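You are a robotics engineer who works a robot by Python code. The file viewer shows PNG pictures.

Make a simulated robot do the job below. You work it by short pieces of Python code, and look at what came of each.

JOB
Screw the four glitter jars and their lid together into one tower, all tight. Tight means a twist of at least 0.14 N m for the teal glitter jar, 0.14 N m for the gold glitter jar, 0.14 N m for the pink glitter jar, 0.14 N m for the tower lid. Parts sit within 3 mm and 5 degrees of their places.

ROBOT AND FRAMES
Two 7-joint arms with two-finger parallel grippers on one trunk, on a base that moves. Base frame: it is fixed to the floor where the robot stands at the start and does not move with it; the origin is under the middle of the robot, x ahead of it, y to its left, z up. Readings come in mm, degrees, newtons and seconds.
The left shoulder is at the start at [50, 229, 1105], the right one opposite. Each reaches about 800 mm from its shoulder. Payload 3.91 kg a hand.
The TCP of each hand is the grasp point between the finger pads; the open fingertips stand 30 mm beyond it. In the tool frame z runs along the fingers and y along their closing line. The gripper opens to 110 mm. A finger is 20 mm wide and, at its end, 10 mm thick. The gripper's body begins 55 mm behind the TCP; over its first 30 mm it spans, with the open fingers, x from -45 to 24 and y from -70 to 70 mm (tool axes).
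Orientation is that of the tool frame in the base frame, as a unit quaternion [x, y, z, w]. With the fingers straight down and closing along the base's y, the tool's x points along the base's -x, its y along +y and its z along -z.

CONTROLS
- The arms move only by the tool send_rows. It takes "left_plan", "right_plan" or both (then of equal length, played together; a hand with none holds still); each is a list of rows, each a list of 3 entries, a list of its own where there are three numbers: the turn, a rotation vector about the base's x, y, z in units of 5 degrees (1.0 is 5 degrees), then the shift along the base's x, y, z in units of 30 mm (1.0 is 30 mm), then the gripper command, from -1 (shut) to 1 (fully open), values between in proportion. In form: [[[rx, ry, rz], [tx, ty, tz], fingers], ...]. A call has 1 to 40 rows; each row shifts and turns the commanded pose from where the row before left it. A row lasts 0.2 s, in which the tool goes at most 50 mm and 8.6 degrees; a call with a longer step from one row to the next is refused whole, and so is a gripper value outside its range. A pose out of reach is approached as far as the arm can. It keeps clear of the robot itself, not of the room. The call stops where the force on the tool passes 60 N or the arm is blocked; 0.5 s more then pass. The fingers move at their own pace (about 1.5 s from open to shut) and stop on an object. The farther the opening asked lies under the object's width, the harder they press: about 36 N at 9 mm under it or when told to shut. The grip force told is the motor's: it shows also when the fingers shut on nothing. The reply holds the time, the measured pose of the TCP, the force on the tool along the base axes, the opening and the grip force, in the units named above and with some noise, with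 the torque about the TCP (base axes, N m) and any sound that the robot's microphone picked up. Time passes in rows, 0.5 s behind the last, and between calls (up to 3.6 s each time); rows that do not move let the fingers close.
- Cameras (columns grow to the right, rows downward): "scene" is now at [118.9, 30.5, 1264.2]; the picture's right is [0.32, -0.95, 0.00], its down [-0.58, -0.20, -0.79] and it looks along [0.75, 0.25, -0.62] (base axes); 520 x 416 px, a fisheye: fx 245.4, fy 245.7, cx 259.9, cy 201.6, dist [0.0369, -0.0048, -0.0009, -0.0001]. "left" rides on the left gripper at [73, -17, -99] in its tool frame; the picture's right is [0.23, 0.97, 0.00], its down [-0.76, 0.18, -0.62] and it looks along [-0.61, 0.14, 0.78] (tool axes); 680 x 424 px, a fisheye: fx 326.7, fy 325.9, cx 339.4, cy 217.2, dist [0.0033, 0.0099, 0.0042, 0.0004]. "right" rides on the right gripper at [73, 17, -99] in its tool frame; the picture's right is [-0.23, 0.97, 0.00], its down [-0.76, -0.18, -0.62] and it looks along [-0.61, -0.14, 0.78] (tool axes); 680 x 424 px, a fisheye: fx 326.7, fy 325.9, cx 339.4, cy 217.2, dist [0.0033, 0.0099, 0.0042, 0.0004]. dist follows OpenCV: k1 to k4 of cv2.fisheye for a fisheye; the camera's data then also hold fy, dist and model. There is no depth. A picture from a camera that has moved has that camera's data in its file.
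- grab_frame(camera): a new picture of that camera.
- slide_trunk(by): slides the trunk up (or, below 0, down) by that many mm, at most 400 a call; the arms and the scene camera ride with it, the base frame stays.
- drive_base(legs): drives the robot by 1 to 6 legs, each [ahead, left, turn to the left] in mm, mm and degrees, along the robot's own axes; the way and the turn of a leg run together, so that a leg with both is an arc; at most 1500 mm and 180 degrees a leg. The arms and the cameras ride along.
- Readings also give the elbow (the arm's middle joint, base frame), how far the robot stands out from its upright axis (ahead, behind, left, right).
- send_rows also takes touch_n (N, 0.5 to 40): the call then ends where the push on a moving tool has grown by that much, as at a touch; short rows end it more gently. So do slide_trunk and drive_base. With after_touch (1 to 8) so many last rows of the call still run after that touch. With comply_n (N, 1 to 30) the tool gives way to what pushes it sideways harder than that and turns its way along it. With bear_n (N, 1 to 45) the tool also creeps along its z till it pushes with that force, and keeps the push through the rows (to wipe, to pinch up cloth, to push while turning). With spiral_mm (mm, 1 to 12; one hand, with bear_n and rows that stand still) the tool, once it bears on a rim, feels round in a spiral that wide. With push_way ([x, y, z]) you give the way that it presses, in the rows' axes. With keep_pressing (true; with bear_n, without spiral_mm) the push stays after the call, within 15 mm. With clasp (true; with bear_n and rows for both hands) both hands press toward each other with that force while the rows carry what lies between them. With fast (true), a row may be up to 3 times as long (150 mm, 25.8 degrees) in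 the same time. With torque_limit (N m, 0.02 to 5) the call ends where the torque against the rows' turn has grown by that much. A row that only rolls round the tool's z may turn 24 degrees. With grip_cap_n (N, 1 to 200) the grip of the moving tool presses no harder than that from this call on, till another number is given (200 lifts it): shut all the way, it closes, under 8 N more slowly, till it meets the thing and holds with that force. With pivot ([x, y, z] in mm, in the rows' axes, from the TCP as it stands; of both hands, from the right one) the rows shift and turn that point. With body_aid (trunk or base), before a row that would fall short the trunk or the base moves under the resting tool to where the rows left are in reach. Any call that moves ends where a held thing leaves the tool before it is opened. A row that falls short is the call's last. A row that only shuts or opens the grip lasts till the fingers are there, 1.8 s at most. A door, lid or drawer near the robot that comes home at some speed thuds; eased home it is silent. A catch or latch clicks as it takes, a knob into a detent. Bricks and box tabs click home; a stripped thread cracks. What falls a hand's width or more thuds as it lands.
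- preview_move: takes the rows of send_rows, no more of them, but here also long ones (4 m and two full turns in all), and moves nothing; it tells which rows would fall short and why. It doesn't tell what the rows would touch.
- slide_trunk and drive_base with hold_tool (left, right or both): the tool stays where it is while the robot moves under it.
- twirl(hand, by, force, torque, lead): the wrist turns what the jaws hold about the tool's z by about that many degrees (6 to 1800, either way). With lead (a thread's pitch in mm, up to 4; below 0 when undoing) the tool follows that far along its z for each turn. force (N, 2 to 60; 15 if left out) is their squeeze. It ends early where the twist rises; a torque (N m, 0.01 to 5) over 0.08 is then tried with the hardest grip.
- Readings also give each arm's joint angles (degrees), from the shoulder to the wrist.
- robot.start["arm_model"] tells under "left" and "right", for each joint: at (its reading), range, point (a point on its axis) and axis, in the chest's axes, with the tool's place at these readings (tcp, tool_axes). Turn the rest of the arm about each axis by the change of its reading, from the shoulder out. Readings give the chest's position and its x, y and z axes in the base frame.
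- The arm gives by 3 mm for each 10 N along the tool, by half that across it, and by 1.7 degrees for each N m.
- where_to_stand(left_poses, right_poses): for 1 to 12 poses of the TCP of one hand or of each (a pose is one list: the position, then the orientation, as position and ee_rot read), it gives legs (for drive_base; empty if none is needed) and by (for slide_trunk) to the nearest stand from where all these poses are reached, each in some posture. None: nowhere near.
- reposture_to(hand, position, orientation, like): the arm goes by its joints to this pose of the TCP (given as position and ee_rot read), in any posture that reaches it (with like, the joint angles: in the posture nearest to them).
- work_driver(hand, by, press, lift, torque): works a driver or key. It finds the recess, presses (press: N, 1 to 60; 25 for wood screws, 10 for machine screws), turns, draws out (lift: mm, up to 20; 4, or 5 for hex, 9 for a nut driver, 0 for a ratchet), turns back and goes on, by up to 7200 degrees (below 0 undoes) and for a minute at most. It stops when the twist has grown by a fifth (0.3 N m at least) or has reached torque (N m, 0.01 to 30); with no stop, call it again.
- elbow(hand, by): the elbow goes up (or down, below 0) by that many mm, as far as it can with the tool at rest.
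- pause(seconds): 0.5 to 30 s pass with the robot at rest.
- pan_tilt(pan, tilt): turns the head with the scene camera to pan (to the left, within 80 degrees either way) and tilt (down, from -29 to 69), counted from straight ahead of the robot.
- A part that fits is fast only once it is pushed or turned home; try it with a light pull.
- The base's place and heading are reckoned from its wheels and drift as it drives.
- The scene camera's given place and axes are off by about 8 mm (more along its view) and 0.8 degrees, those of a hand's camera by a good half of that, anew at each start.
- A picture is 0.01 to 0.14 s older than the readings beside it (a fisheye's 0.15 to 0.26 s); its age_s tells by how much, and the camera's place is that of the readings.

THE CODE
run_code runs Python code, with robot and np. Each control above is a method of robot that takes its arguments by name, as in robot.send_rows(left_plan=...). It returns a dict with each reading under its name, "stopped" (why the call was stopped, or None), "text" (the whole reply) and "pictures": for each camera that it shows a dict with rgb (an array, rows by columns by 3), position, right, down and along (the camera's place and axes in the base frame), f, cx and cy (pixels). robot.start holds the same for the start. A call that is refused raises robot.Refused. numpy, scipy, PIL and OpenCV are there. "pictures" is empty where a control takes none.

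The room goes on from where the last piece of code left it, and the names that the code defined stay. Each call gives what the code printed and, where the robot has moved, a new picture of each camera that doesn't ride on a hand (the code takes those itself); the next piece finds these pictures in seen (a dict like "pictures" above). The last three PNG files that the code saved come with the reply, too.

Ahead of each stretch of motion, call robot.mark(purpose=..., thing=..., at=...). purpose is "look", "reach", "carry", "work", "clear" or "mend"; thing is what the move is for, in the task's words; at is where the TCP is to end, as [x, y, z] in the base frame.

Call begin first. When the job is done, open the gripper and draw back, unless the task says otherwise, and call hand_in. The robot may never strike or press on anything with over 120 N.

Request:
begin()

```text
The code runs in /workdir/runs/start0.
time: 0.0
left_position: [342.6, 236.7, 1133.6]
left_ee_rot: [-0.001, 1.0, 0.0, -0.001]
left_ft_force: [0.2, 0.5, -0.5]
left_moment: [-0.05, 0.0, -0.01]
left_width: 110.1
left_gripper_force: 0.0
left_joint angles: [-18.1, 132.1, 45.8, 114.0, 134.4, -90.3, 47.9]
left_elbow: [133.4, 448.8, 1309.8]
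right_position: [505.4, -56.0, 1057.8]
right_ee_rot: [0.0, 1.0, 0.0, 0.0]
right_ft_force: [-0.1, -0.3, -0.1]
right_moment: [0.0, 0.03, -0.01]
right_width: 110.1
right_gripper_force: 0.0
right_joint angles: [98.0, 16.1, -75.3, 75.7, -86.5, 108.2, -118.8]
right_elbow: [350.2, -296.2, 1151.9]
trunk travel left (down, up): [-325.0, 178.0]
robot x, y, heading: [-0.1, 3.6, -0.2]
stands out: [550.0, 295.0, 523.0, 365.0]
chest position: [0.3, -0.0, 1106.2]
chest axes: [[1.0, 0.0, 0.0], [0.0, 1.0, 0.0], [0.0, 0.0, 1.0]]
head pan, tilt: [18.8, 38.0]
at 0 s; pictures: scene
```

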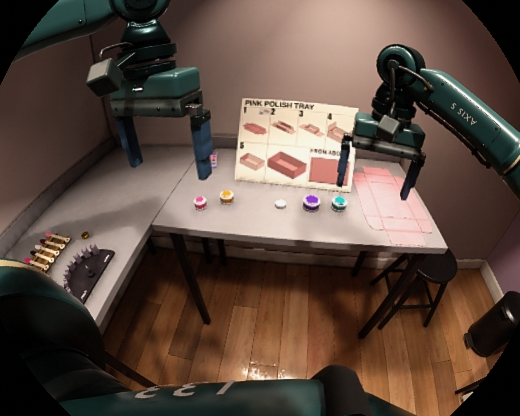

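```python
import numpy as np, cv2
from PIL import Image
print(robot.start.keys())
print(robot.start['arm_model'])
P={}
for c in ['scene','left','right']:
    r=robot.grab_frame(camera=c)
    print(r['text'])
    p=r['pictures'][c]; P[c]=p
    print({k:v for k,v in p.items() if k!='rgb'})
im=Image.fromarray(P['scene']['rgb']).crop((170,140,390,250)).resize((1320,660),Image.BICUBIC); im.save('s.png')
Image.fromarray(P['left']['rgb']).resize((1360,848),Image.BICUBIC).save('l.png')
Image.fromarray(P['right']['rgb']).resize((1360,848),Image.BICUBIC).save('r.png')
```

```text
dict_keys(['stopped', 'text', 'time', 'left_position', 'left_ee_rot', 'left_ft_force', 'left_moment', 'left_width', 'left_gripper_force', 'left_joint angles', 'left_elbow', 'right_position', 'right_ee_rot', 'right_ft_force', 'right_moment', 'right_width', 'right_gripper_force', 'right_joint angles', 'right_elbow', 'trunk travel left (down, up)', 'robot x, y, heading', 'stands out', 'chest position', 'chest axes', 'head pan, tilt', 'pictures', 'arm_model'])
{'left': {'at': [-18.06, 132.12, 45.84, 113.97, 134.44, -90.3, 47.9], 'range': [[-66.0, 170.0], [-23.0, 147.0], [-147.0, 147.0], [2.0, 144.0], [-164.0, 164.0], [-115.0, 115.0], [-172.0, 172.0]], 'point': [[50.0, 164.6, 0.0], [50.0, 229.0, 0.0], [69.3, 298.0, 59.3], [131.0, 449.3, 203.5], [206.0, 387.8, 218.1], [343.0, 236.7, 219.2], [343.0, 236.7, 164.2]], 'axis': [[0.0, -1.0, 0.0], [0.9508, 0.0, -0.3099], [-0.2079, -0.7417, -0.6377], [0.5218, 0.4673, -0.7137], [-0.6715, 0.741, -0.0059], [-0.741, -0.6715, -0.0004], [-0.0007, 0.0002, 1.0]], 'slides': [False, False, False, False, False, False, False], 'tcp': [343.1, 236.6, 29.2], 'tool_axes': [[-1.0, -0.0015, -0.0007], [-0.0015, 1.0, -0.0002], [0.0007, -0.0002, -1.0]]}, 'right': {'at': [98.03, 16.07, -75.28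, 75.69, -86.46, 108.25, -118.81], 'range': [[-66.0, 170.0], [-23.0, 147.0], [-147.0, 147.0], [2.0, 144.0], [-164.0, 164.0], [-115.0, 115.0], [-172.0, 172.0]], 'point': [[50.0, -164.6, 0.0], [50.0, -229.0, 0.0], [138.5, -254.7, 12.5], [349.6, -296.2, 47.4], [410.8, -226.3, 78.6], [504.2, -56.6, 142.5], [504.2, -56.6, 87.5]], 'axis': [[0.0, -1.0, 0.0], [0.1397, 0.0, -0.9902], [0.9515, -0.2769, 0.1342], [-0.2048, -0.2441, 0.9479], [0.4577, 0.8321, 0.3132], [-0.8762, 0.482, 0.0], [0.0, 0.0001, -1.0]], 'slides': [False, False, False, False, False, False, False], 'tcp': [504.2, -56.6, -47.5], 'tool_axes': [[-1.0, 0.0, 0.0], [0.0, 1.0, 0.0001], [0.0, 0.0001, -1.0]]}}
taken
{'position': array([ 118.9,   30.5, 1264.2]), 'right': array([ 0.3221, -0.9467,  0.    ]), 'down': array([-0.5824, -0.1982, -0.7884]), 'along': array([ 0.7463,  0.2539, -0.6152]), 'f': 245.4, 'cx': 259.9, 'cy': 201.6, 'fy': 245.7, 'dist': array([ 0.0369, -0.0048, -0.0009, -0.0001]), 'model': 'fisheye', 'age_s': 0.16}
taken
{'position': array([ 268.4,  220.5, 1232.6]), 'right': array([-0.2289,  0.9735, -0.0013]), 'down': array([0.7615, 0.1799, 0.6227]), 'along': array([ 0.6064,  0.1415, -0.7825]), 'f': 326.7, 'cx': 339.4, 'cy': 217.2, 'fy': 325.9, 'dist': array([0.0033, 0.0099, 0.0042, 0.0004]), 'model': 'fisheye', 'age_s': 0.202}
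taken
{'position': array([ 431.9,  -38.7, 1157.1]), 'right': array([0.2267, 0.9739, 0.0015]), 'down': array([ 0.7617, -0.1782,  0.6229]), 'along': array([ 0.607 , -0.1401, -0.7822]), 'f': 326.7, 'cx': 339.4, 'cy': 217.2, 'fy': 325.9, 'dist': array([0.0033, 0.0099, 0.0042, 0.0004]), 'model': 'fisheye', 'age_s': 0.23}
at 0 s; pictures: s.png, l.png, r.png
```

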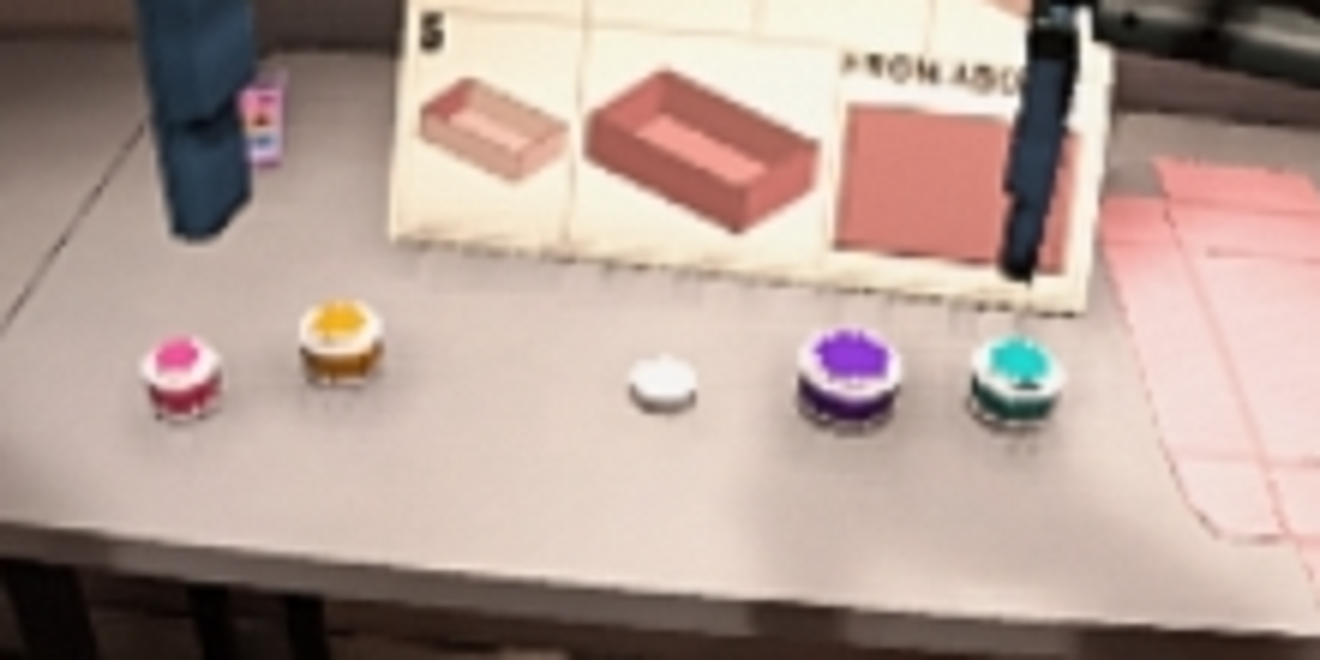

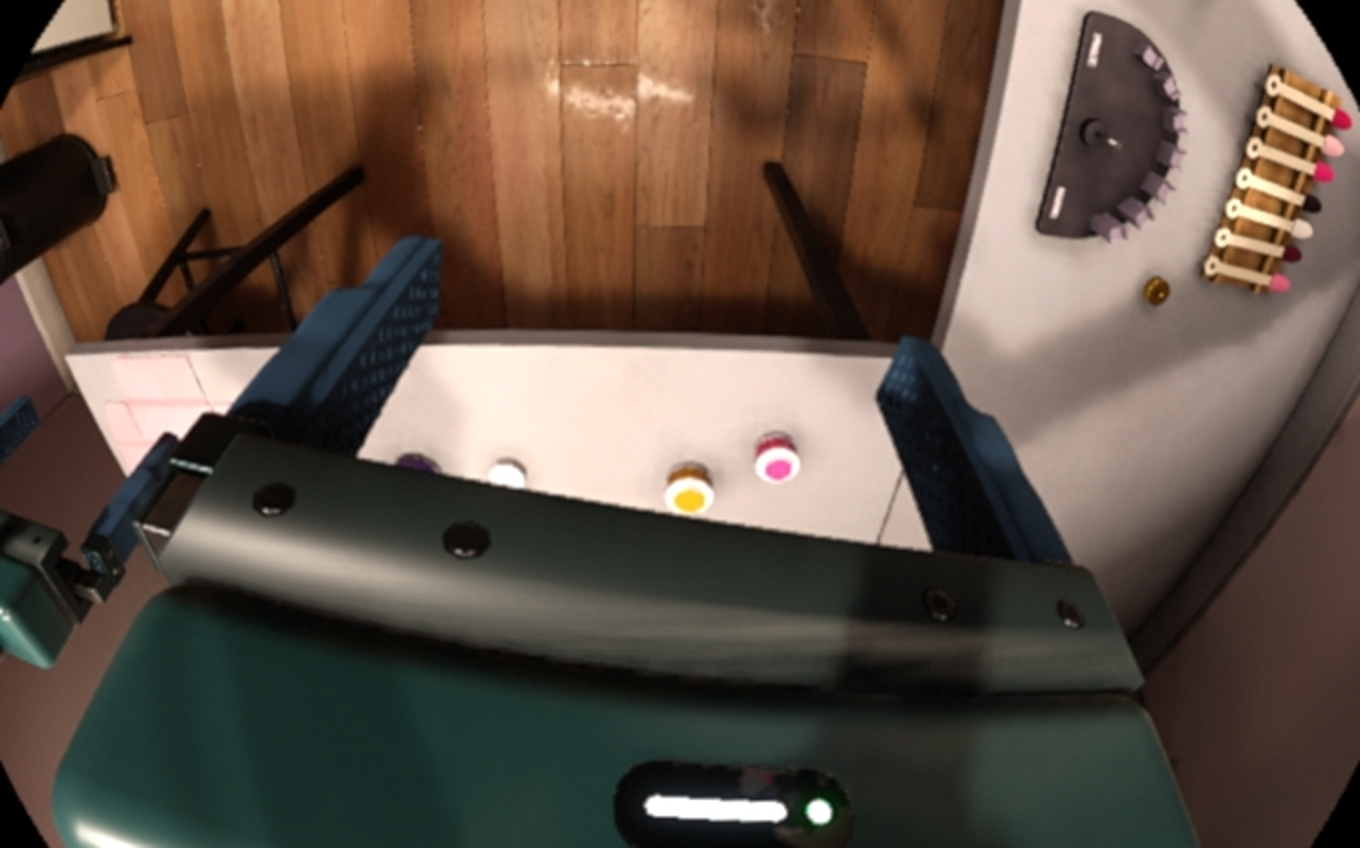

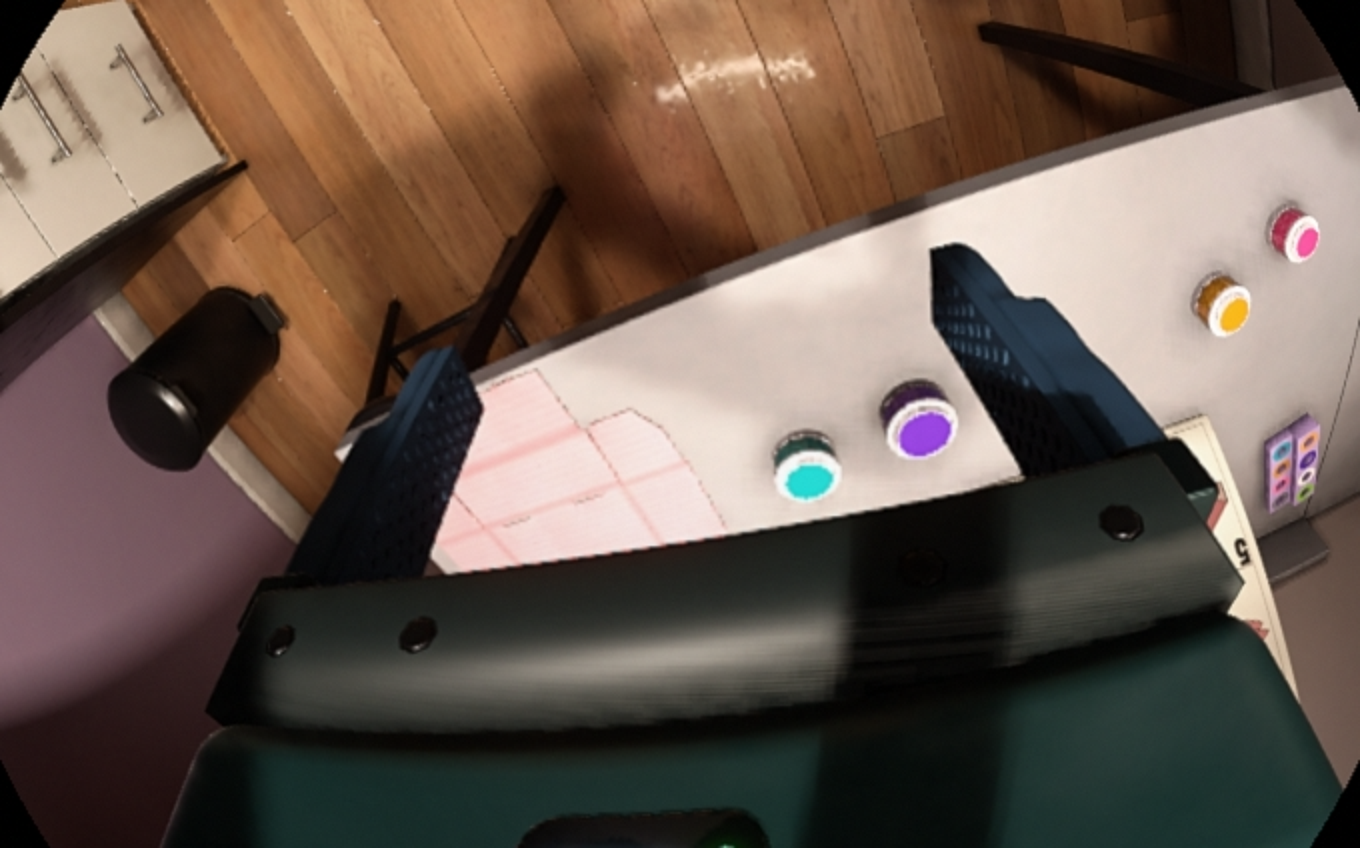

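```python
from scipy.spatial.transform import Rotation as R
from scipy.optimize import least_squares
def Kmat(p): return np.array([[p['f'],0,p['cx']],[0,p['fy'],p['cy']],[0,0,1.]])
def Rc(p): 
    M=np.stack([p['right'],p['down'],p['along']],1)
    u,s,vt=np.linalg.svd(M); return u@vt
def ray(p,uv):
    x=(uv[0]-p['cx'])/p['f']; y=(uv[1]-p['cy'])/p['fy']
    td=np.hypot(x,y); k=p['dist']; t=td
    for i in range(20):
        t=td/(1+k[0]*t**2+k[1]*t**4+k[2]*t**6+k[3]*t**8)
    d=np.array([x/td*np.sin(t),y/td*np.sin(t),np.cos(t)]) if td>1e-9 else np.array([0,0,1.])
    return Rc(p)@d
def proj(p,X):
    X=np.atleast_2d(np.array(X,float)); c=(X-p['position'])@Rc(p)
    r=np.hypot(c[:,0],c[:,1]); t=np.arctan2(r,c[:,2]); k=p['dist']
    td=t*(1+k[0]*t**2+k[1]*t**4+k[2]*t**6+k[3]*t**8)
    return np.stack([p['cx']+p['f']*td*c[:,0]/r,p['cy']+p['fy']*td*c[:,1]/r],1)
def onz(p,uv,z):
    d=ray(p,uv); return p['position']+d*(z-p['position'][2])/d[2]
def tri(obs):
    A=np.zeros((3,3));b=np.zeros(3)
    for p,uv in obs:
        d=ray(p,uv);M=np.eye(3)-np.outer(d,d);A+=M;b+=M@p['position']
    X=np.linalg.solve(A,b)
    return X,[np.round(proj(p,X)[0]-uv,1) for p,uv in obs]
def crop(p,c,h,name=None,S=8,w=None):
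    w=w or h
    x0,y0=int(c[0]-w),int(c[1]-h)
    im=Image.fromarray(p['rgb']).crop((x0,y0,x0+2*w,y0+2*h)).resize((2*w*S,2*h*S),Image.BICUBIC)
    if name: im.save(name)
    return im
def avg(c,n=6):
    ps=[robot.grab_frame(camera=c)['pictures'][c] for i in range(n)]
    p=dict(ps[-1]); p['rgb']=np.mean([q['rgb'].astype(float) for q in ps],0).round().astype(np.uint8); return p
for c in P: P[c]=avg(c)
def blob(p,uv,rad=14,tol=60):
    im=p['rgb'].astype(float); u,v=int(round(uv[0])),int(round(uv[1]))
    ref=im[v-1:v+2,u-1:u+2].mean((0,1))
    m=(np.linalg.norm(im-ref,axis=2)<tol).astype(np.uint8)
    n,lab=cv2.connectedComponents(m,connectivity=4); mm=lab==lab[v,u]
    ys,xs=np.nonzero(mm); return np.array([xs.mean(),ys.mean()]),mm.sum()
sc={'pink':(199.3,198.7),'gold':(226.3,193),'lid':(280,203),'purple':(311.6,199),'teal':(339.5,199.5)}
rr={'pink':(653,120),'gold':(616.5,157.5),'purple':(462,216),'teal':(404.5,240)}
ll={'pink':(388.5,234),'gold':(344.5,249.5),'lid':(253.5,237)}
for k in sc:
    obs=[]
    for c,dct in (('scene',sc),('right',rr),('left',ll)):
        if k in dct:
            uv=np.array(dct[k])
            if k!='lid': uv,n=blob(P[c],uv); 
            obs.append((P[c],uv))
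    print(k,[o[1].round(1) for o in obs],tri(obs))
crop(P['right'],(435,222),35,'a.png',10,w=62)
crop(P['right'],(630,135),45,'b.png',10)
crop(P['left'],(320,232),28,'c.png',7,w=95)
```

```text
pink [array([198.9, 198.7]), array([653.4, 120.8]), array([388.7, 234.4])] (array([616.33131564, 392.78159609, 816.00182727]), [array([1.4, 0.3]), array([-0.9, -4.3]), array([1.8, 3.8])])
gold [array([226. , 192.7]), array([616.6, 157.2]), array([344.3, 250. ])] (array([671.13639716, 326.21325232, 815.7452675 ]), [array([1.2, 0.3]), array([-0.7, -4.3]), array([1.4, 3.9])])
lid [array([280, 203]), array([253.5, 237. ])] (array([672.95294262, 157.84039546, 815.29739439]), [array([-0.5,  0.6]), array([-0.7,  1.1])])
purple [array([311.6, 199.1]), array([462. , 216.9])] (array([750.70027198,  72.46174201, 797.72347431]), [array([-0.1, -0.2]), array([-0.4, -0.2])])
teal [array([339.6, 199.6]), array([404.2, 240.2])] (array([776.29780052, -17.1834633 , 798.39095762]), [array([0.1, 0.1]), array([0.3, 0.1])])
at 0 s; pictures: a.png, b.png, c.png
```

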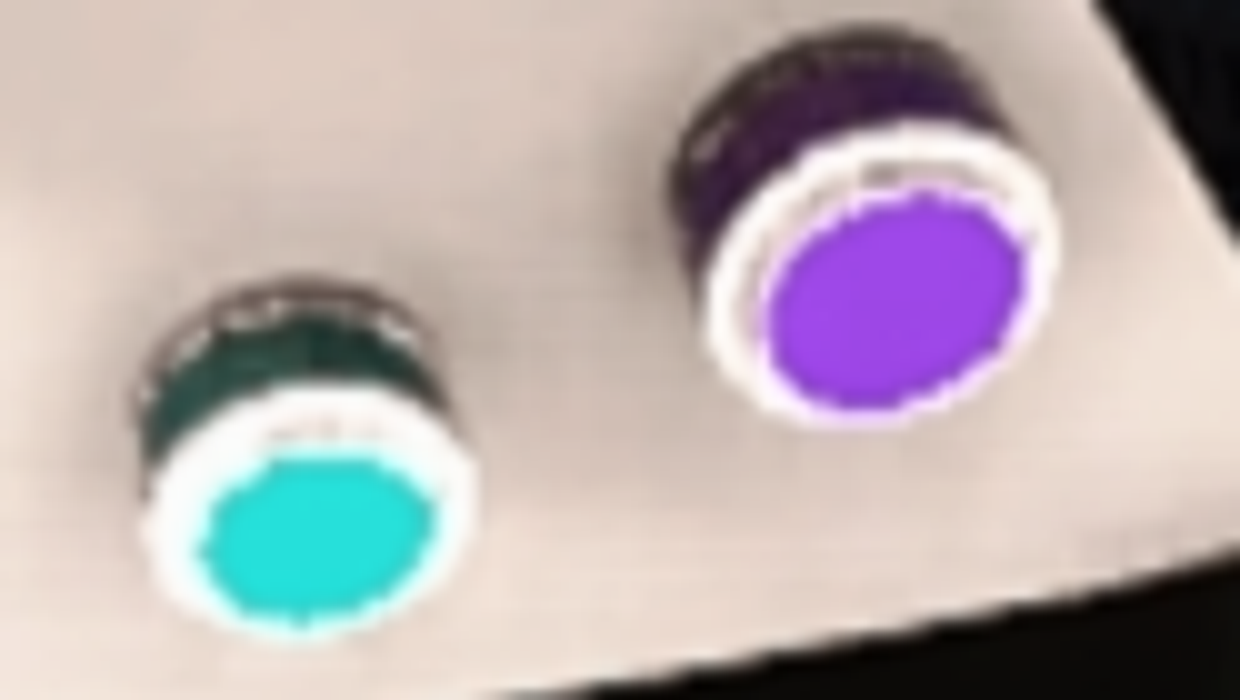

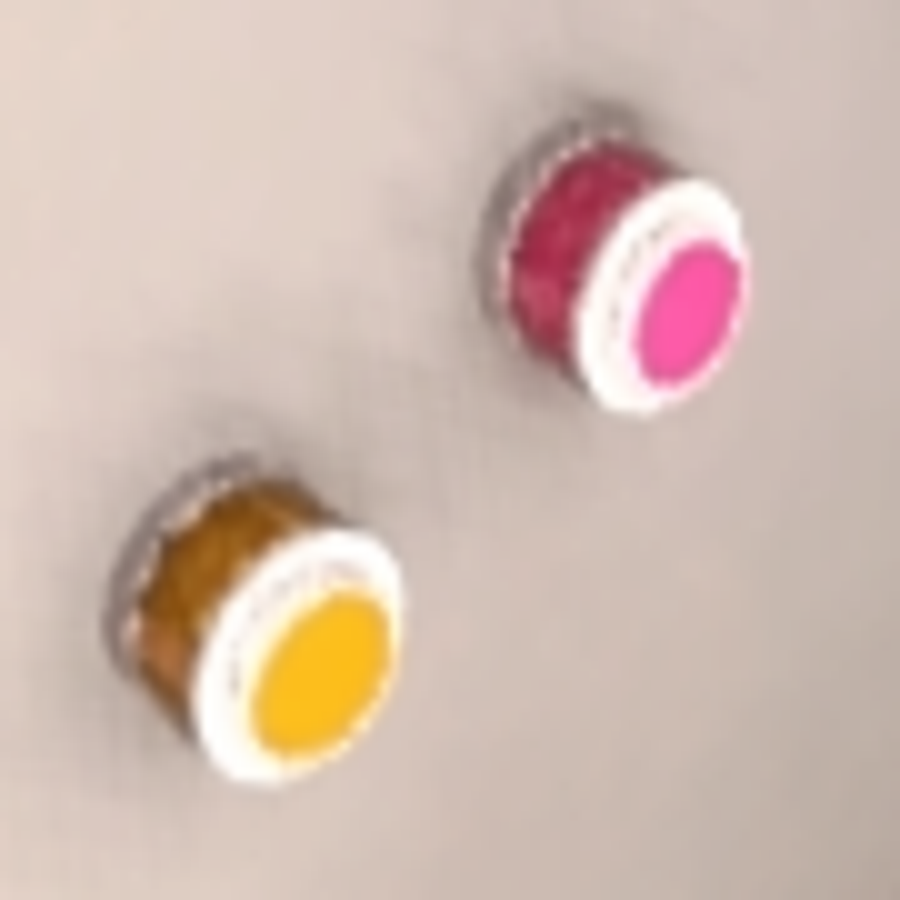

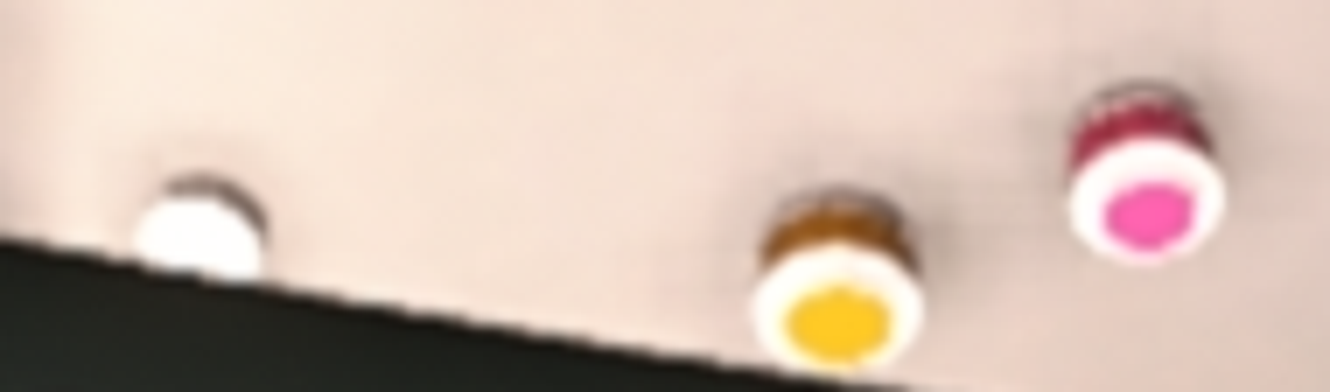

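```python
Image.fromarray(P['scene']['rgb']).resize((1560,1248),Image.BICUBIC).save('s.png')
crop(P['scene'],(150,95),95,'a.png',6,w=85)
crop(P['scene'],(400,120),85,'b.png',7,w=65)
zt=765
for n,uv in dict(FL=(153,227),FR=(446,249),Fm=(300,241),Cn=(104,320),Cn2=(128,275)).items(): print(n,onz(P['scene'],uv,zt).round())
for uv in [(38,176),(225,172),(470,179),(475,172),(510,3)]: print('L',onz(P['left'],uv,zt).round())
for uv in [(240,195),(350,143),(500,90),(670,44)]: print('R',onz(P['right'],uv,zt).round())
for uv in [(207,323),(362,337)]: print('leg',onz(P['scene'],uv,0).round())
```

```text
FL [498. 508. 765.]
FR [ 684. -391.  765.]
Fm [592.  74. 765.]
Cn [184. 436. 765.]
Cn2 [320. 462. 765.]
L [ 671. -386.  765.]
L [579.  91. 765.]
L [494. 510. 765.]
L [478. 512. 765.]
L [196. 452. 765.]
R [ 661. -244.  765.]
R [617. -67. 765.]
R [577. 143. 765.]
R [517. 470. 765.]
leg [549. 480.   0.]
leg [ 712. -346.    0.]
at 0 s; pictures: s.png, a.png, b.png
```

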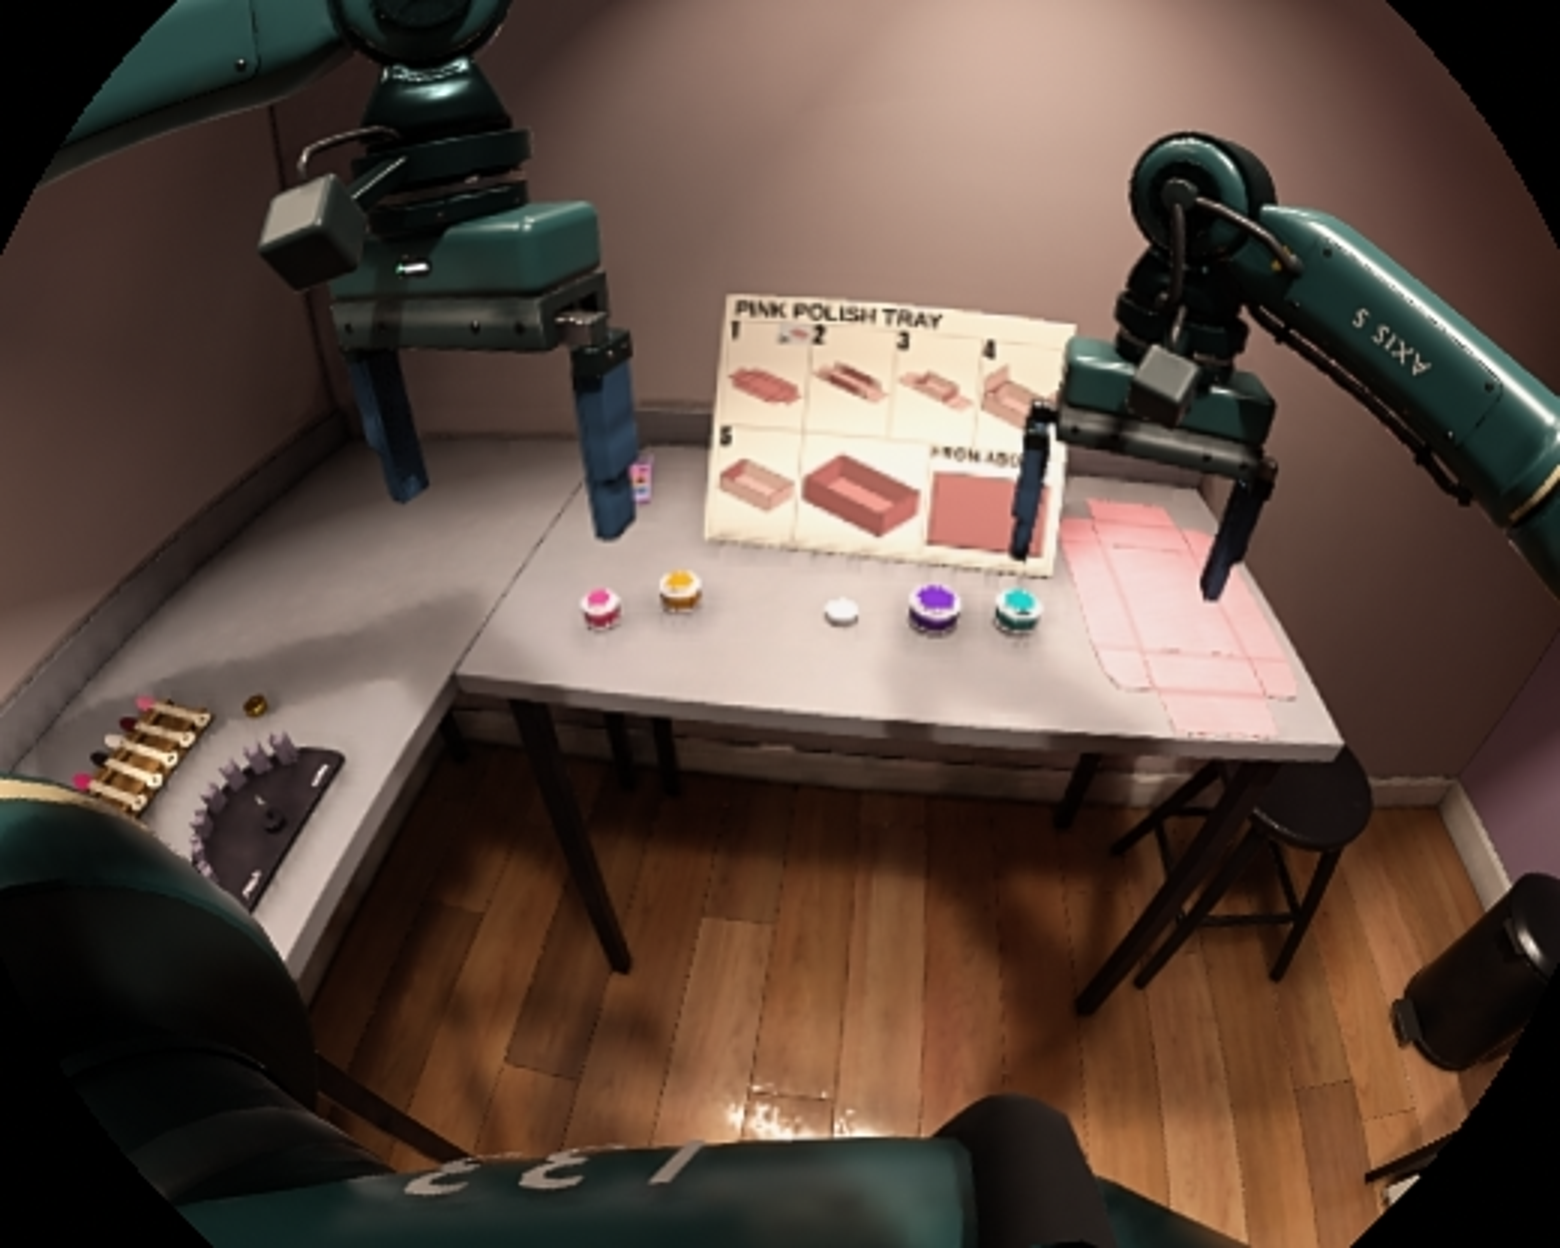

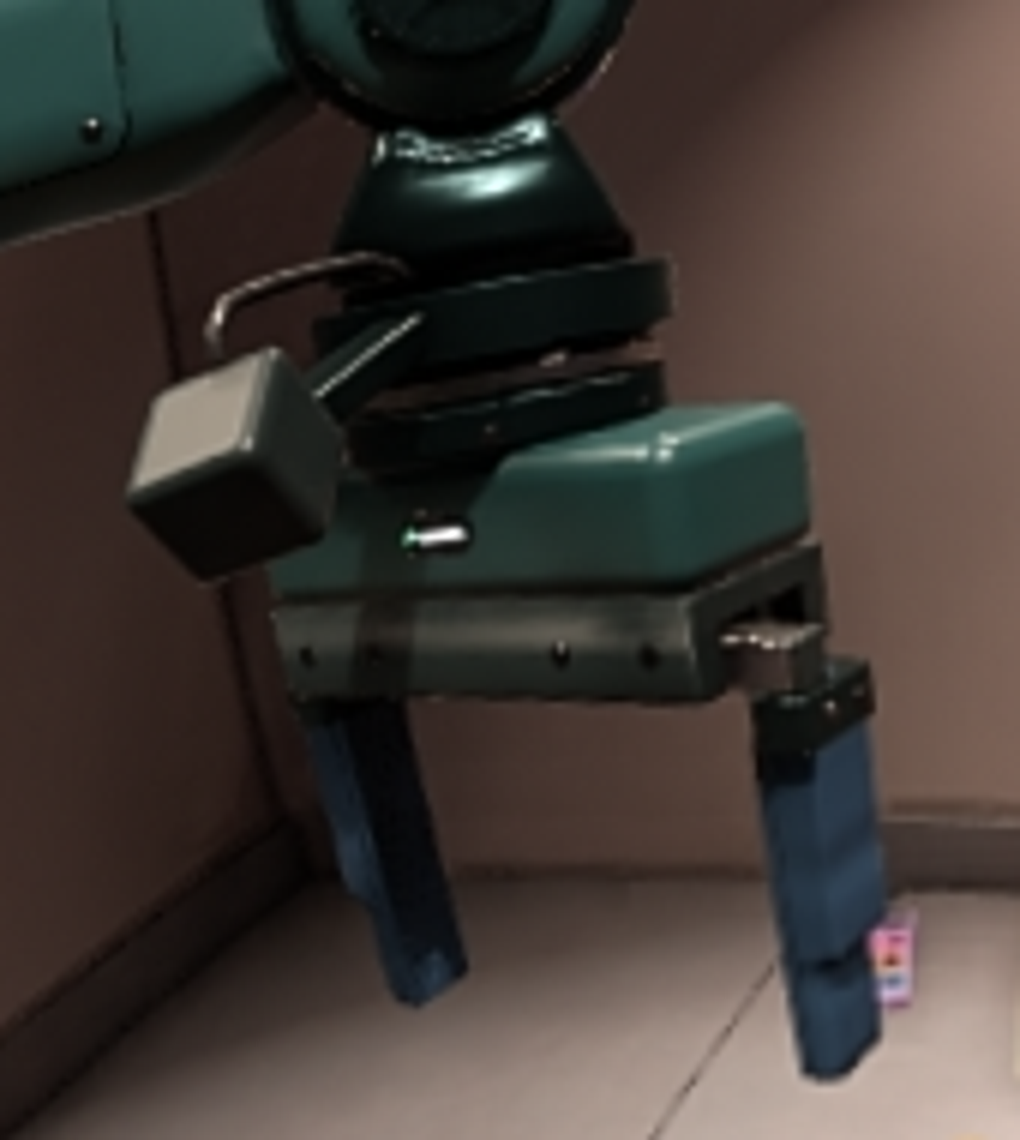

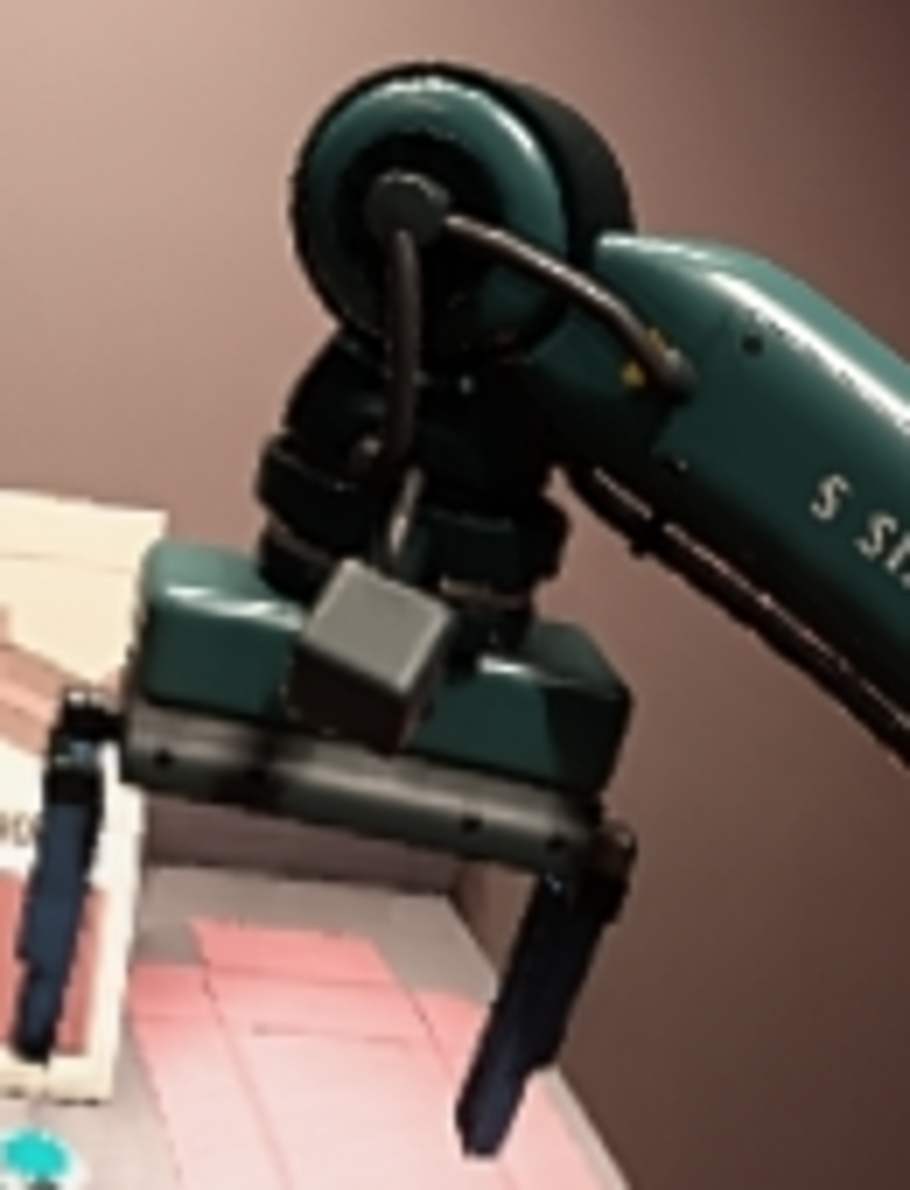

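```python
th=np.radians(11.4); Nn=np.array([np.cos(th),np.sin(th),0]); Tt=np.array([-np.sin(th),np.cos(th),0])
def nt(X): return np.array([X@Nn,X@Tt,X[2]]).round()
BL=onz(P['scene'],(235,180),765);BR=onz(P['scene'],(351,191.5),765);print(nt(BL),nt(BR))
print('R cam board corner',nt(onz(P['right'],(603,208),765)))
for uv,B in (((242,98),BL),((358.5,108),BR)):
    d=ray(P['scene'],uv); o=P['scene']['position']
    for z in (950,980,1010,1040): print(nt(o+d*(z-o[2])/d[2]),end=' ')
    print()
for k,uv in sc.items(): print(k,nt(onz(P['scene'],uv,800 if k!='lid' else 775)))
AM=robot.start['arm_model']
def fk(h,q,full=False):
    m=AM[h]; Rm=np.eye(3); t=np.zeros(3); pts=[]
    for i in range(7):
        a=np.array(m['axis'][i]); a=a/np.linalg.norm(a); p=np.array(m['point'][i])
        pts.append(Rm@p+t)
        Ri=R.from_rotvec(a*np.radians(q[i]-m['at'][i])).as_matrix()
        t=Rm@(p-Ri@p)+t; Rm=Rm@Ri
    pos=Rm@np.array(m['tcp'])+t; Rt=Rm@np.array(m['tool_axes']).T
    return (pos,Rt,np.array(pts)) if full else (pos,Rt)
def ik(h,pos,Rt,q0,w=0.02):
    rg=np.array(AM[h]['range']); q0=np.clip(q0,rg[:,0]+.1,rg[:,1]-.1)
    def f(q):
        p,r=fk(h,q); return np.r_[p-pos,200*R.from_matrix(r@Rt.T).as_rotvec(),w*(q-q0)]
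    s=least_squares(f,q0,bounds=(rg[:,0],rg[:,1])); return s.x,np.linalg.norm(s.fun[:6])
DOWN=R.from_quat([0,1,0,0])
def down(yaw): return R.from_euler('z',yaw,degrees=True)*DOWN
def side(head,pitch):
    h,p=np.radians([head,pitch]); z=np.array([np.cos(p)*np.cos(h),np.cos(p)*np.sin(h),-np.sin(p)])
    x=np.array([np.sin(p)*np.cos(h),np.sin(p)*np.sin(h),np.cos(p)]); return R.from_matrix(np.stack([x,np.cross(z,x),z],1))
np.set_printoptions(precision=1,suppress=True,linewidth=160)
n0,t0=290,-60
q=np.array(AM['left']['at'])
for k,(n,t,z) in dict(teal=(757,-170,810),purple=(750,-78,840),gold=(722,187,810),pink=(681,263,810),top=(750,-78,920)).items():
    for yaw in (0,):
        q,e=ik('left',np.array([n-n0,t-t0,z-1106.]),down(yaw).as_matrix(),q); print(k,q,round(e,1),fk('left',q,1)[2][3])
for head in (0,30,45,60,80):
    Rr=side(head,22); pos=np.array([750-n0,-78-t0,781-1106.])-20*Rr.as_matrix()[:,2]
    q=np.array(AM['right']['at']); p0,r0=fk('right',q); r0=R.from_matrix(r0)
    for s in np.linspace(0,1,12)[1:]:
        q,e=ik('right',p0+(pos-p0)*s,(R.from_rotvec((Rr*r0.inv()).as_rotvec()*s)*r0).as_matrix(),q)
    print(head,q,round(e,1),fk('right',q,1)[2][3],np.degrees((Rr*r0.inv()).magnitude()))
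```

```text
[875. 198. 765.] [ 859. -233.  765.]
R cam board corner [889. 215. 765.]
[1368.  261.  950.] [1249.  236.  980.] [1130.  212. 1010.] [1011.  188. 1040.] 
[1333. -330.  950.] [1217. -298.  980.] [1102. -266. 1010.] [ 986. -234. 1040.] 
pink [703. 276. 800.]
gold [743. 197. 800.]
lid [745.  22. 775.]
purple [747. -77. 800.]
teal [ 756. -169.  800.]
teal [-66.  147.   53.9 117.3  95.3 -33.3  78.2] 211.5 [300.4 384.3  98.6]
purple [-66.  147.   54.1 114.6  98.4 -42.   73.9] 131.5 [300.4 384.2  98.7]
gold [-66.  139.3  36.4 106.6  99.8 -50.1  53.6] 0.0 [278.3 422.1  84. ]
pink [-58.4 124.3  27.7 113.2  93.9 -51.3  46.5] 0.0 [214.8 479.8  80.5]
top [-66.  147.   65.1 111.8 103.5 -53.9  72.8] 107.4 [300.  382.6 102.1]
0 [ -23.1  -23.   -12.4  108.1 -164.    12.9  -39.2] 60.8 [ -43.5 -103.9 -268.6] 179.99679606067332
30 [ -13.   -10.2  -15.2  114.6 -164.    41.4  -30.9] 0.0 [   0.6 -168.8 -300.8] 155.21614505360316
45 [   8.6   28.   -40.5  112.  -154.1   30.8    1.3] 0.0 [ 106.8 -363.3 -274.4] 143.00240240691616
60 [  25.9   39.8  -56.4  105.7 -116.4   21.   -22.2] 0.0 [ 168.7 -414.6 -219. ] 131.0189194286565
80 [ 36.4  38.9 -60.7  92.7 -67.6  36.5 -71. ] 0.0 [ 207.6 -410.1 -197.2] 115.59455316016533
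at 0 s; pictures: none, as the robot has not moved
```

```python
n0,t0=310,-60
for q0 in ([90,35,60,75,-90,-100,50],[90,35,60,75,90,100,-130],[110,50,100,75,100,-100,50],[110,50,-100,75,-100,-100,50],[110,50,-100,75,100,-100,50],[110,50,-100,75,-100,100,-50]):
  q=np.array(q0,float); print(q0)
  for k,(n,t,z) in dict(teal=(757,-170,810),purple=(750,-78,840),gold=(722,187,810),pink=(681,263,810),top=(750,-78,920)).items():
        q,e=ik('left',np.array([n-n0,t-t0,z-1106.]),down(0).as_matrix(),q); print('  ',k,q,round(e,1),fk('left',q,1)[2][3])
def W(n,t,z): return n*Nn+t*Tt+np.array([0,0,z])
Lp=[list(W(*x))+list(down(11.4).as_quat()) for x in [(757,-170,810),(750,-78,840),(722,187,810),(681,263,810),(750,-78,950)]]
Rr=side(11.4+55,22)
Rp=[list(W(750,-78,781)-20*Rr.as_matrix()[:,2])+list(Rr.as_quat())]
print(robot.where_to_stand(left_poses=Lp,right_poses=Rp))
```

```text
[90, 35, 60, 75, -90, -100, 50]
   teal [  75.8  -23.   147.     2.  -130.2  -89.8   19.7] 135.6 [326.6 117.9 -87.4]
   purple [  79.7  -23.   147.     2.  -140.1 -100.    22.2] 121.8 [332.  117.9 -68.2]
   gold [ 115.9  -23.   147.   106.7 -105.7  -48.   -64.4] 33.5 [317.8 117.9 111.5]
   pink [117.4 -20.1 144.9 117.5 -98.1 -40.2 -80.6] 0.0 [319.5 133.2 121.3]
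   top [  89.3  -23.   147.     2.  -136.1 -109.3   23.6] 128.4 [339.4 117.9 -20.2]
[90, 35, 60, 75, 90, 100, -130]
   teal [  75.8  -23.   147.     2.    49.7   89.8 -160.3] 135.6 [326.6 117.9 -87.5]
   purple [  79.7  -23.   147.     2.    39.9  100.  -157.8] 121.9 [332.  117.9 -68.3]
   gold [  74.4   -0.6  147.     2.    30.1  105.5 -172. ] 173.4 [344.2 236.6 -99.6]
   pink [  72.4    8.5  147.     2.    29.8  107.3 -172. ] 203.4 [ 335.6  285.8 -108.3]
   top [  89.3  -23.   147.     2.    43.9  109.3 -156.4] 128.5 [339.4 117.9 -20.3]
[110, 50, 100, 75, 100, -100, 50]
   teal [ 57.3 -23.  147.    2.  164.  -40.1  49.8] 302.1 [ 284.5  117.9 -170.8]
   purple [ 68.  -23.  147.    2.  164.  -90.   31.9] 266.9 [ 312.2  117.9 -124.3]
   gold [  66.   -15.3  147.     2.   164.  -101.5   21.2] 236.4 [ 318.9  157.6 -138.2]
   pink [  65.    -5.3  147.     2.   164.  -103.9   10.6] 262.7 [ 323.5  211.1 -146.3]
   top [  79.6  -23.   147.     2.   164.  -112.7   17.4] 284.4 [331.8 117.9 -68.8]
[110, 50, -100, 75, -100, -100, 50]
   teal [ 128.5  -23.  -147.    97.2 -164.   -12.    20.5] 108.2 [280.5  97.8 161.8]
   purple [ 144.1  -23.  -147.   113.3 -164.    -9.7   23.5] 112.2 [228.3  97.8 218. ]
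   gold [ 116.7   41.  -147.   111.3  -82.1   47.8 -123.1] 0.1 [273.  424.1  93.3]
   pink [ 118.8   62.6 -147.   117.5  -92.4   56.8 -131. ] 0.0 [191.5 499.3  58.7]
   top [ 113.     6.  -117.7   89.5  -64.8   67.2 -107.4] 0.0 [339.2 243.8 112.5]
[110, 50, -100, 75, 100, -100, 50]
   teal [  84.1   -8.  -103.    66.3   89.5  -76.5   75. ] 0.0 [352.2 166.6 -35.9]
   purple [  89.1   10.  -102.6   87.7   89.6  -77.2   77.8] 0.0 [358.6 263.7  -9.4]
   gold [  89.9   55.5 -110.1  111.2   82.4  -71.3   57. ] 0.0 [241.2 473.8  -7.1]
   pink [  90.8   71.8 -112.   117.5   80.1  -71.2   47.3] 0.0 [164.8 517.6  -5.9]
   top [ 97.4  11.  -98.3  89.5  97.4 -83.2  77.5] 0.0 [355.9 268.8  36.9]
[110, 50, -100, 75, -100, 100, -50]
   teal [  81.    -7.4  -98.5   66.3  -95.3   79.7 -105.2] 0.0 [350.7 169.5 -50.7]
   purple [  85.1   10.7  -97.6   87.7  -94.5   81.3 -102.4] 0.0 [356.9 267.2 -29.2]
   gold [  84.3   56.4 -103.1  111.2  -99.7   74.6 -123.5] 0.0 [236.2 476.6 -23.2]
   pink [  84.3   72.4 -104.5  117.5 -101.    73.3 -133.1] 0.0 [161.1 518.7 -16.1]
   top [  93.9   11.4  -94.    89.5  -86.2   86.8 -102.2] 0.0 [357.2 270.7  19.4]
{'stopped': None, 'text': 'legs: [[300.0, -75.0, 0.0]]\nby: 0.0', 'legs': [[300.0, -75.0, 0.0]], 'by': 0.0, 'pictures': {}}
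at 0 s; pictures: scene
```

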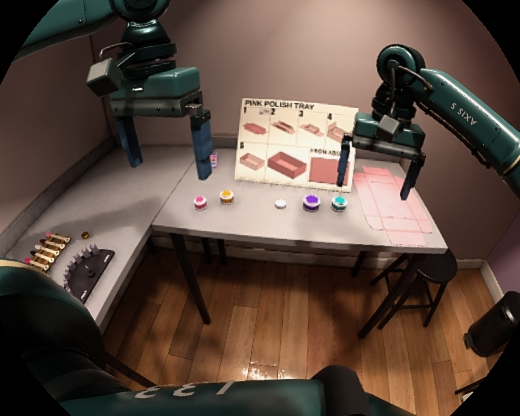

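```python
robot.mark(purpose='reach',thing='teal glitter jar',at=[775,-17,900])
r=robot.drive_base(legs=[[314,-33,11.6]]); print(r['text'])
```

```text
time: 2.4
left_position: [600.2, 301.2, 1134.0]
left_ee_rot: [-0.101, 0.995, 0.001, 0.0]
left_ft_force: [0.1, 0.5, 0.7]
left_moment: [0.0, 0.03, -0.01]
left_width: 110.1
left_gripper_force: 0.0
left_joint angles: [-18.1, 132.1, 45.8, 114.0, 134.4, -90.3, 47.9]
left_elbow: [349.9, 471.2, 1310.6]
right_position: [816.8, 47.7, 1057.0]
right_ee_rot: [-0.101, 0.995, 0.0, 0.0]
right_ft_force: [0.1, -0.3, -0.4]
right_moment: [-0.02, -0.02, -0.02]
right_width: 110.1
right_gripper_force: 0.0
right_joint angles: [98.0, 16.1, -75.3, 75.7, -86.5, 108.2, -118.8]
right_elbow: [710.3, -218.8, 1151.0]
trunk travel left (down, up): [-325.0, 178.0]
robot x, y, heading: [310.1, 2.1, 11.3]
stands out: [551.0, 295.0, 523.0, 365.0]
chest position: [312.1, 1.6, 1104.6]
chest axes: [[0.9799, 0.1994, -0.0002], [-0.1994, 0.9799, 0.0], [0.0002, 0.0, 1.0]]
head pan, tilt: [18.8, 38.0]
at 2 s; pictures: scene
```

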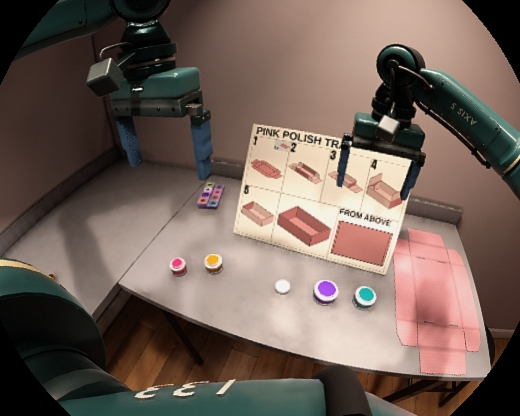

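```python
P0=dict(P); S0=robot.start; last=r
P1={c:avg(c) for c in ['scene','left','right']}; S1=r
for c in P1: print({k:v for k,v in P1[c].items() if k!='rgb'})
crop(P1['scene'],(275,280),45,'s.png',6,w=115)
Image.fromarray(P1['left']['rgb']).resize((1360,848),Image.BICUBIC).save('l.png')
Image.fromarray(P1['right']['rgb']).resize((1360,848),Image.BICUBIC).save('r.png')
```

```text
{'position': array([ 421.9,   55.5, 1264.1]), 'right': array([ 0.5, -0.9, -0. ]), 'down': array([-0.5, -0.3, -0.8]), 'along': array([ 0.7,  0.4, -0.6]), 'f': 245.4, 'cx': 259.9, 'cy': 201.6, 'fy': 245.7, 'dist': array([ 0., -0., -0., -0.]), 'model': 'fisheye', 'age_s': 0.163}
{'position': array([ 531.3,  271.7, 1232. ]), 'right': array([-0.4,  0.9, -0. ]), 'down': array([0.7, 0.3, 0.6]), 'along': array([ 0.6,  0.3, -0.8]), 'f': 326.7, 'cx': 339.4, 'cy': 217.2, 'fy': 325.9, 'dist': array([0., 0., 0., 0.]), 'model': 'fisheye', 'age_s': 0.204}
{'position': array([ 742.2,   50. , 1156.1]), 'right': array([0., 1., 0.]), 'down': array([ 0.8, -0. ,  0.6]), 'along': array([ 0.6, -0. , -0.8]), 'f': 326.7, 'cx': 339.4, 'cy': 217.2, 'fy': 325.9, 'dist': array([0., 0., 0., 0.]), 'model': 'fisheye', 'age_s': 0.232}
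at 2 s; pictures: s.png, l.png, r.png
```

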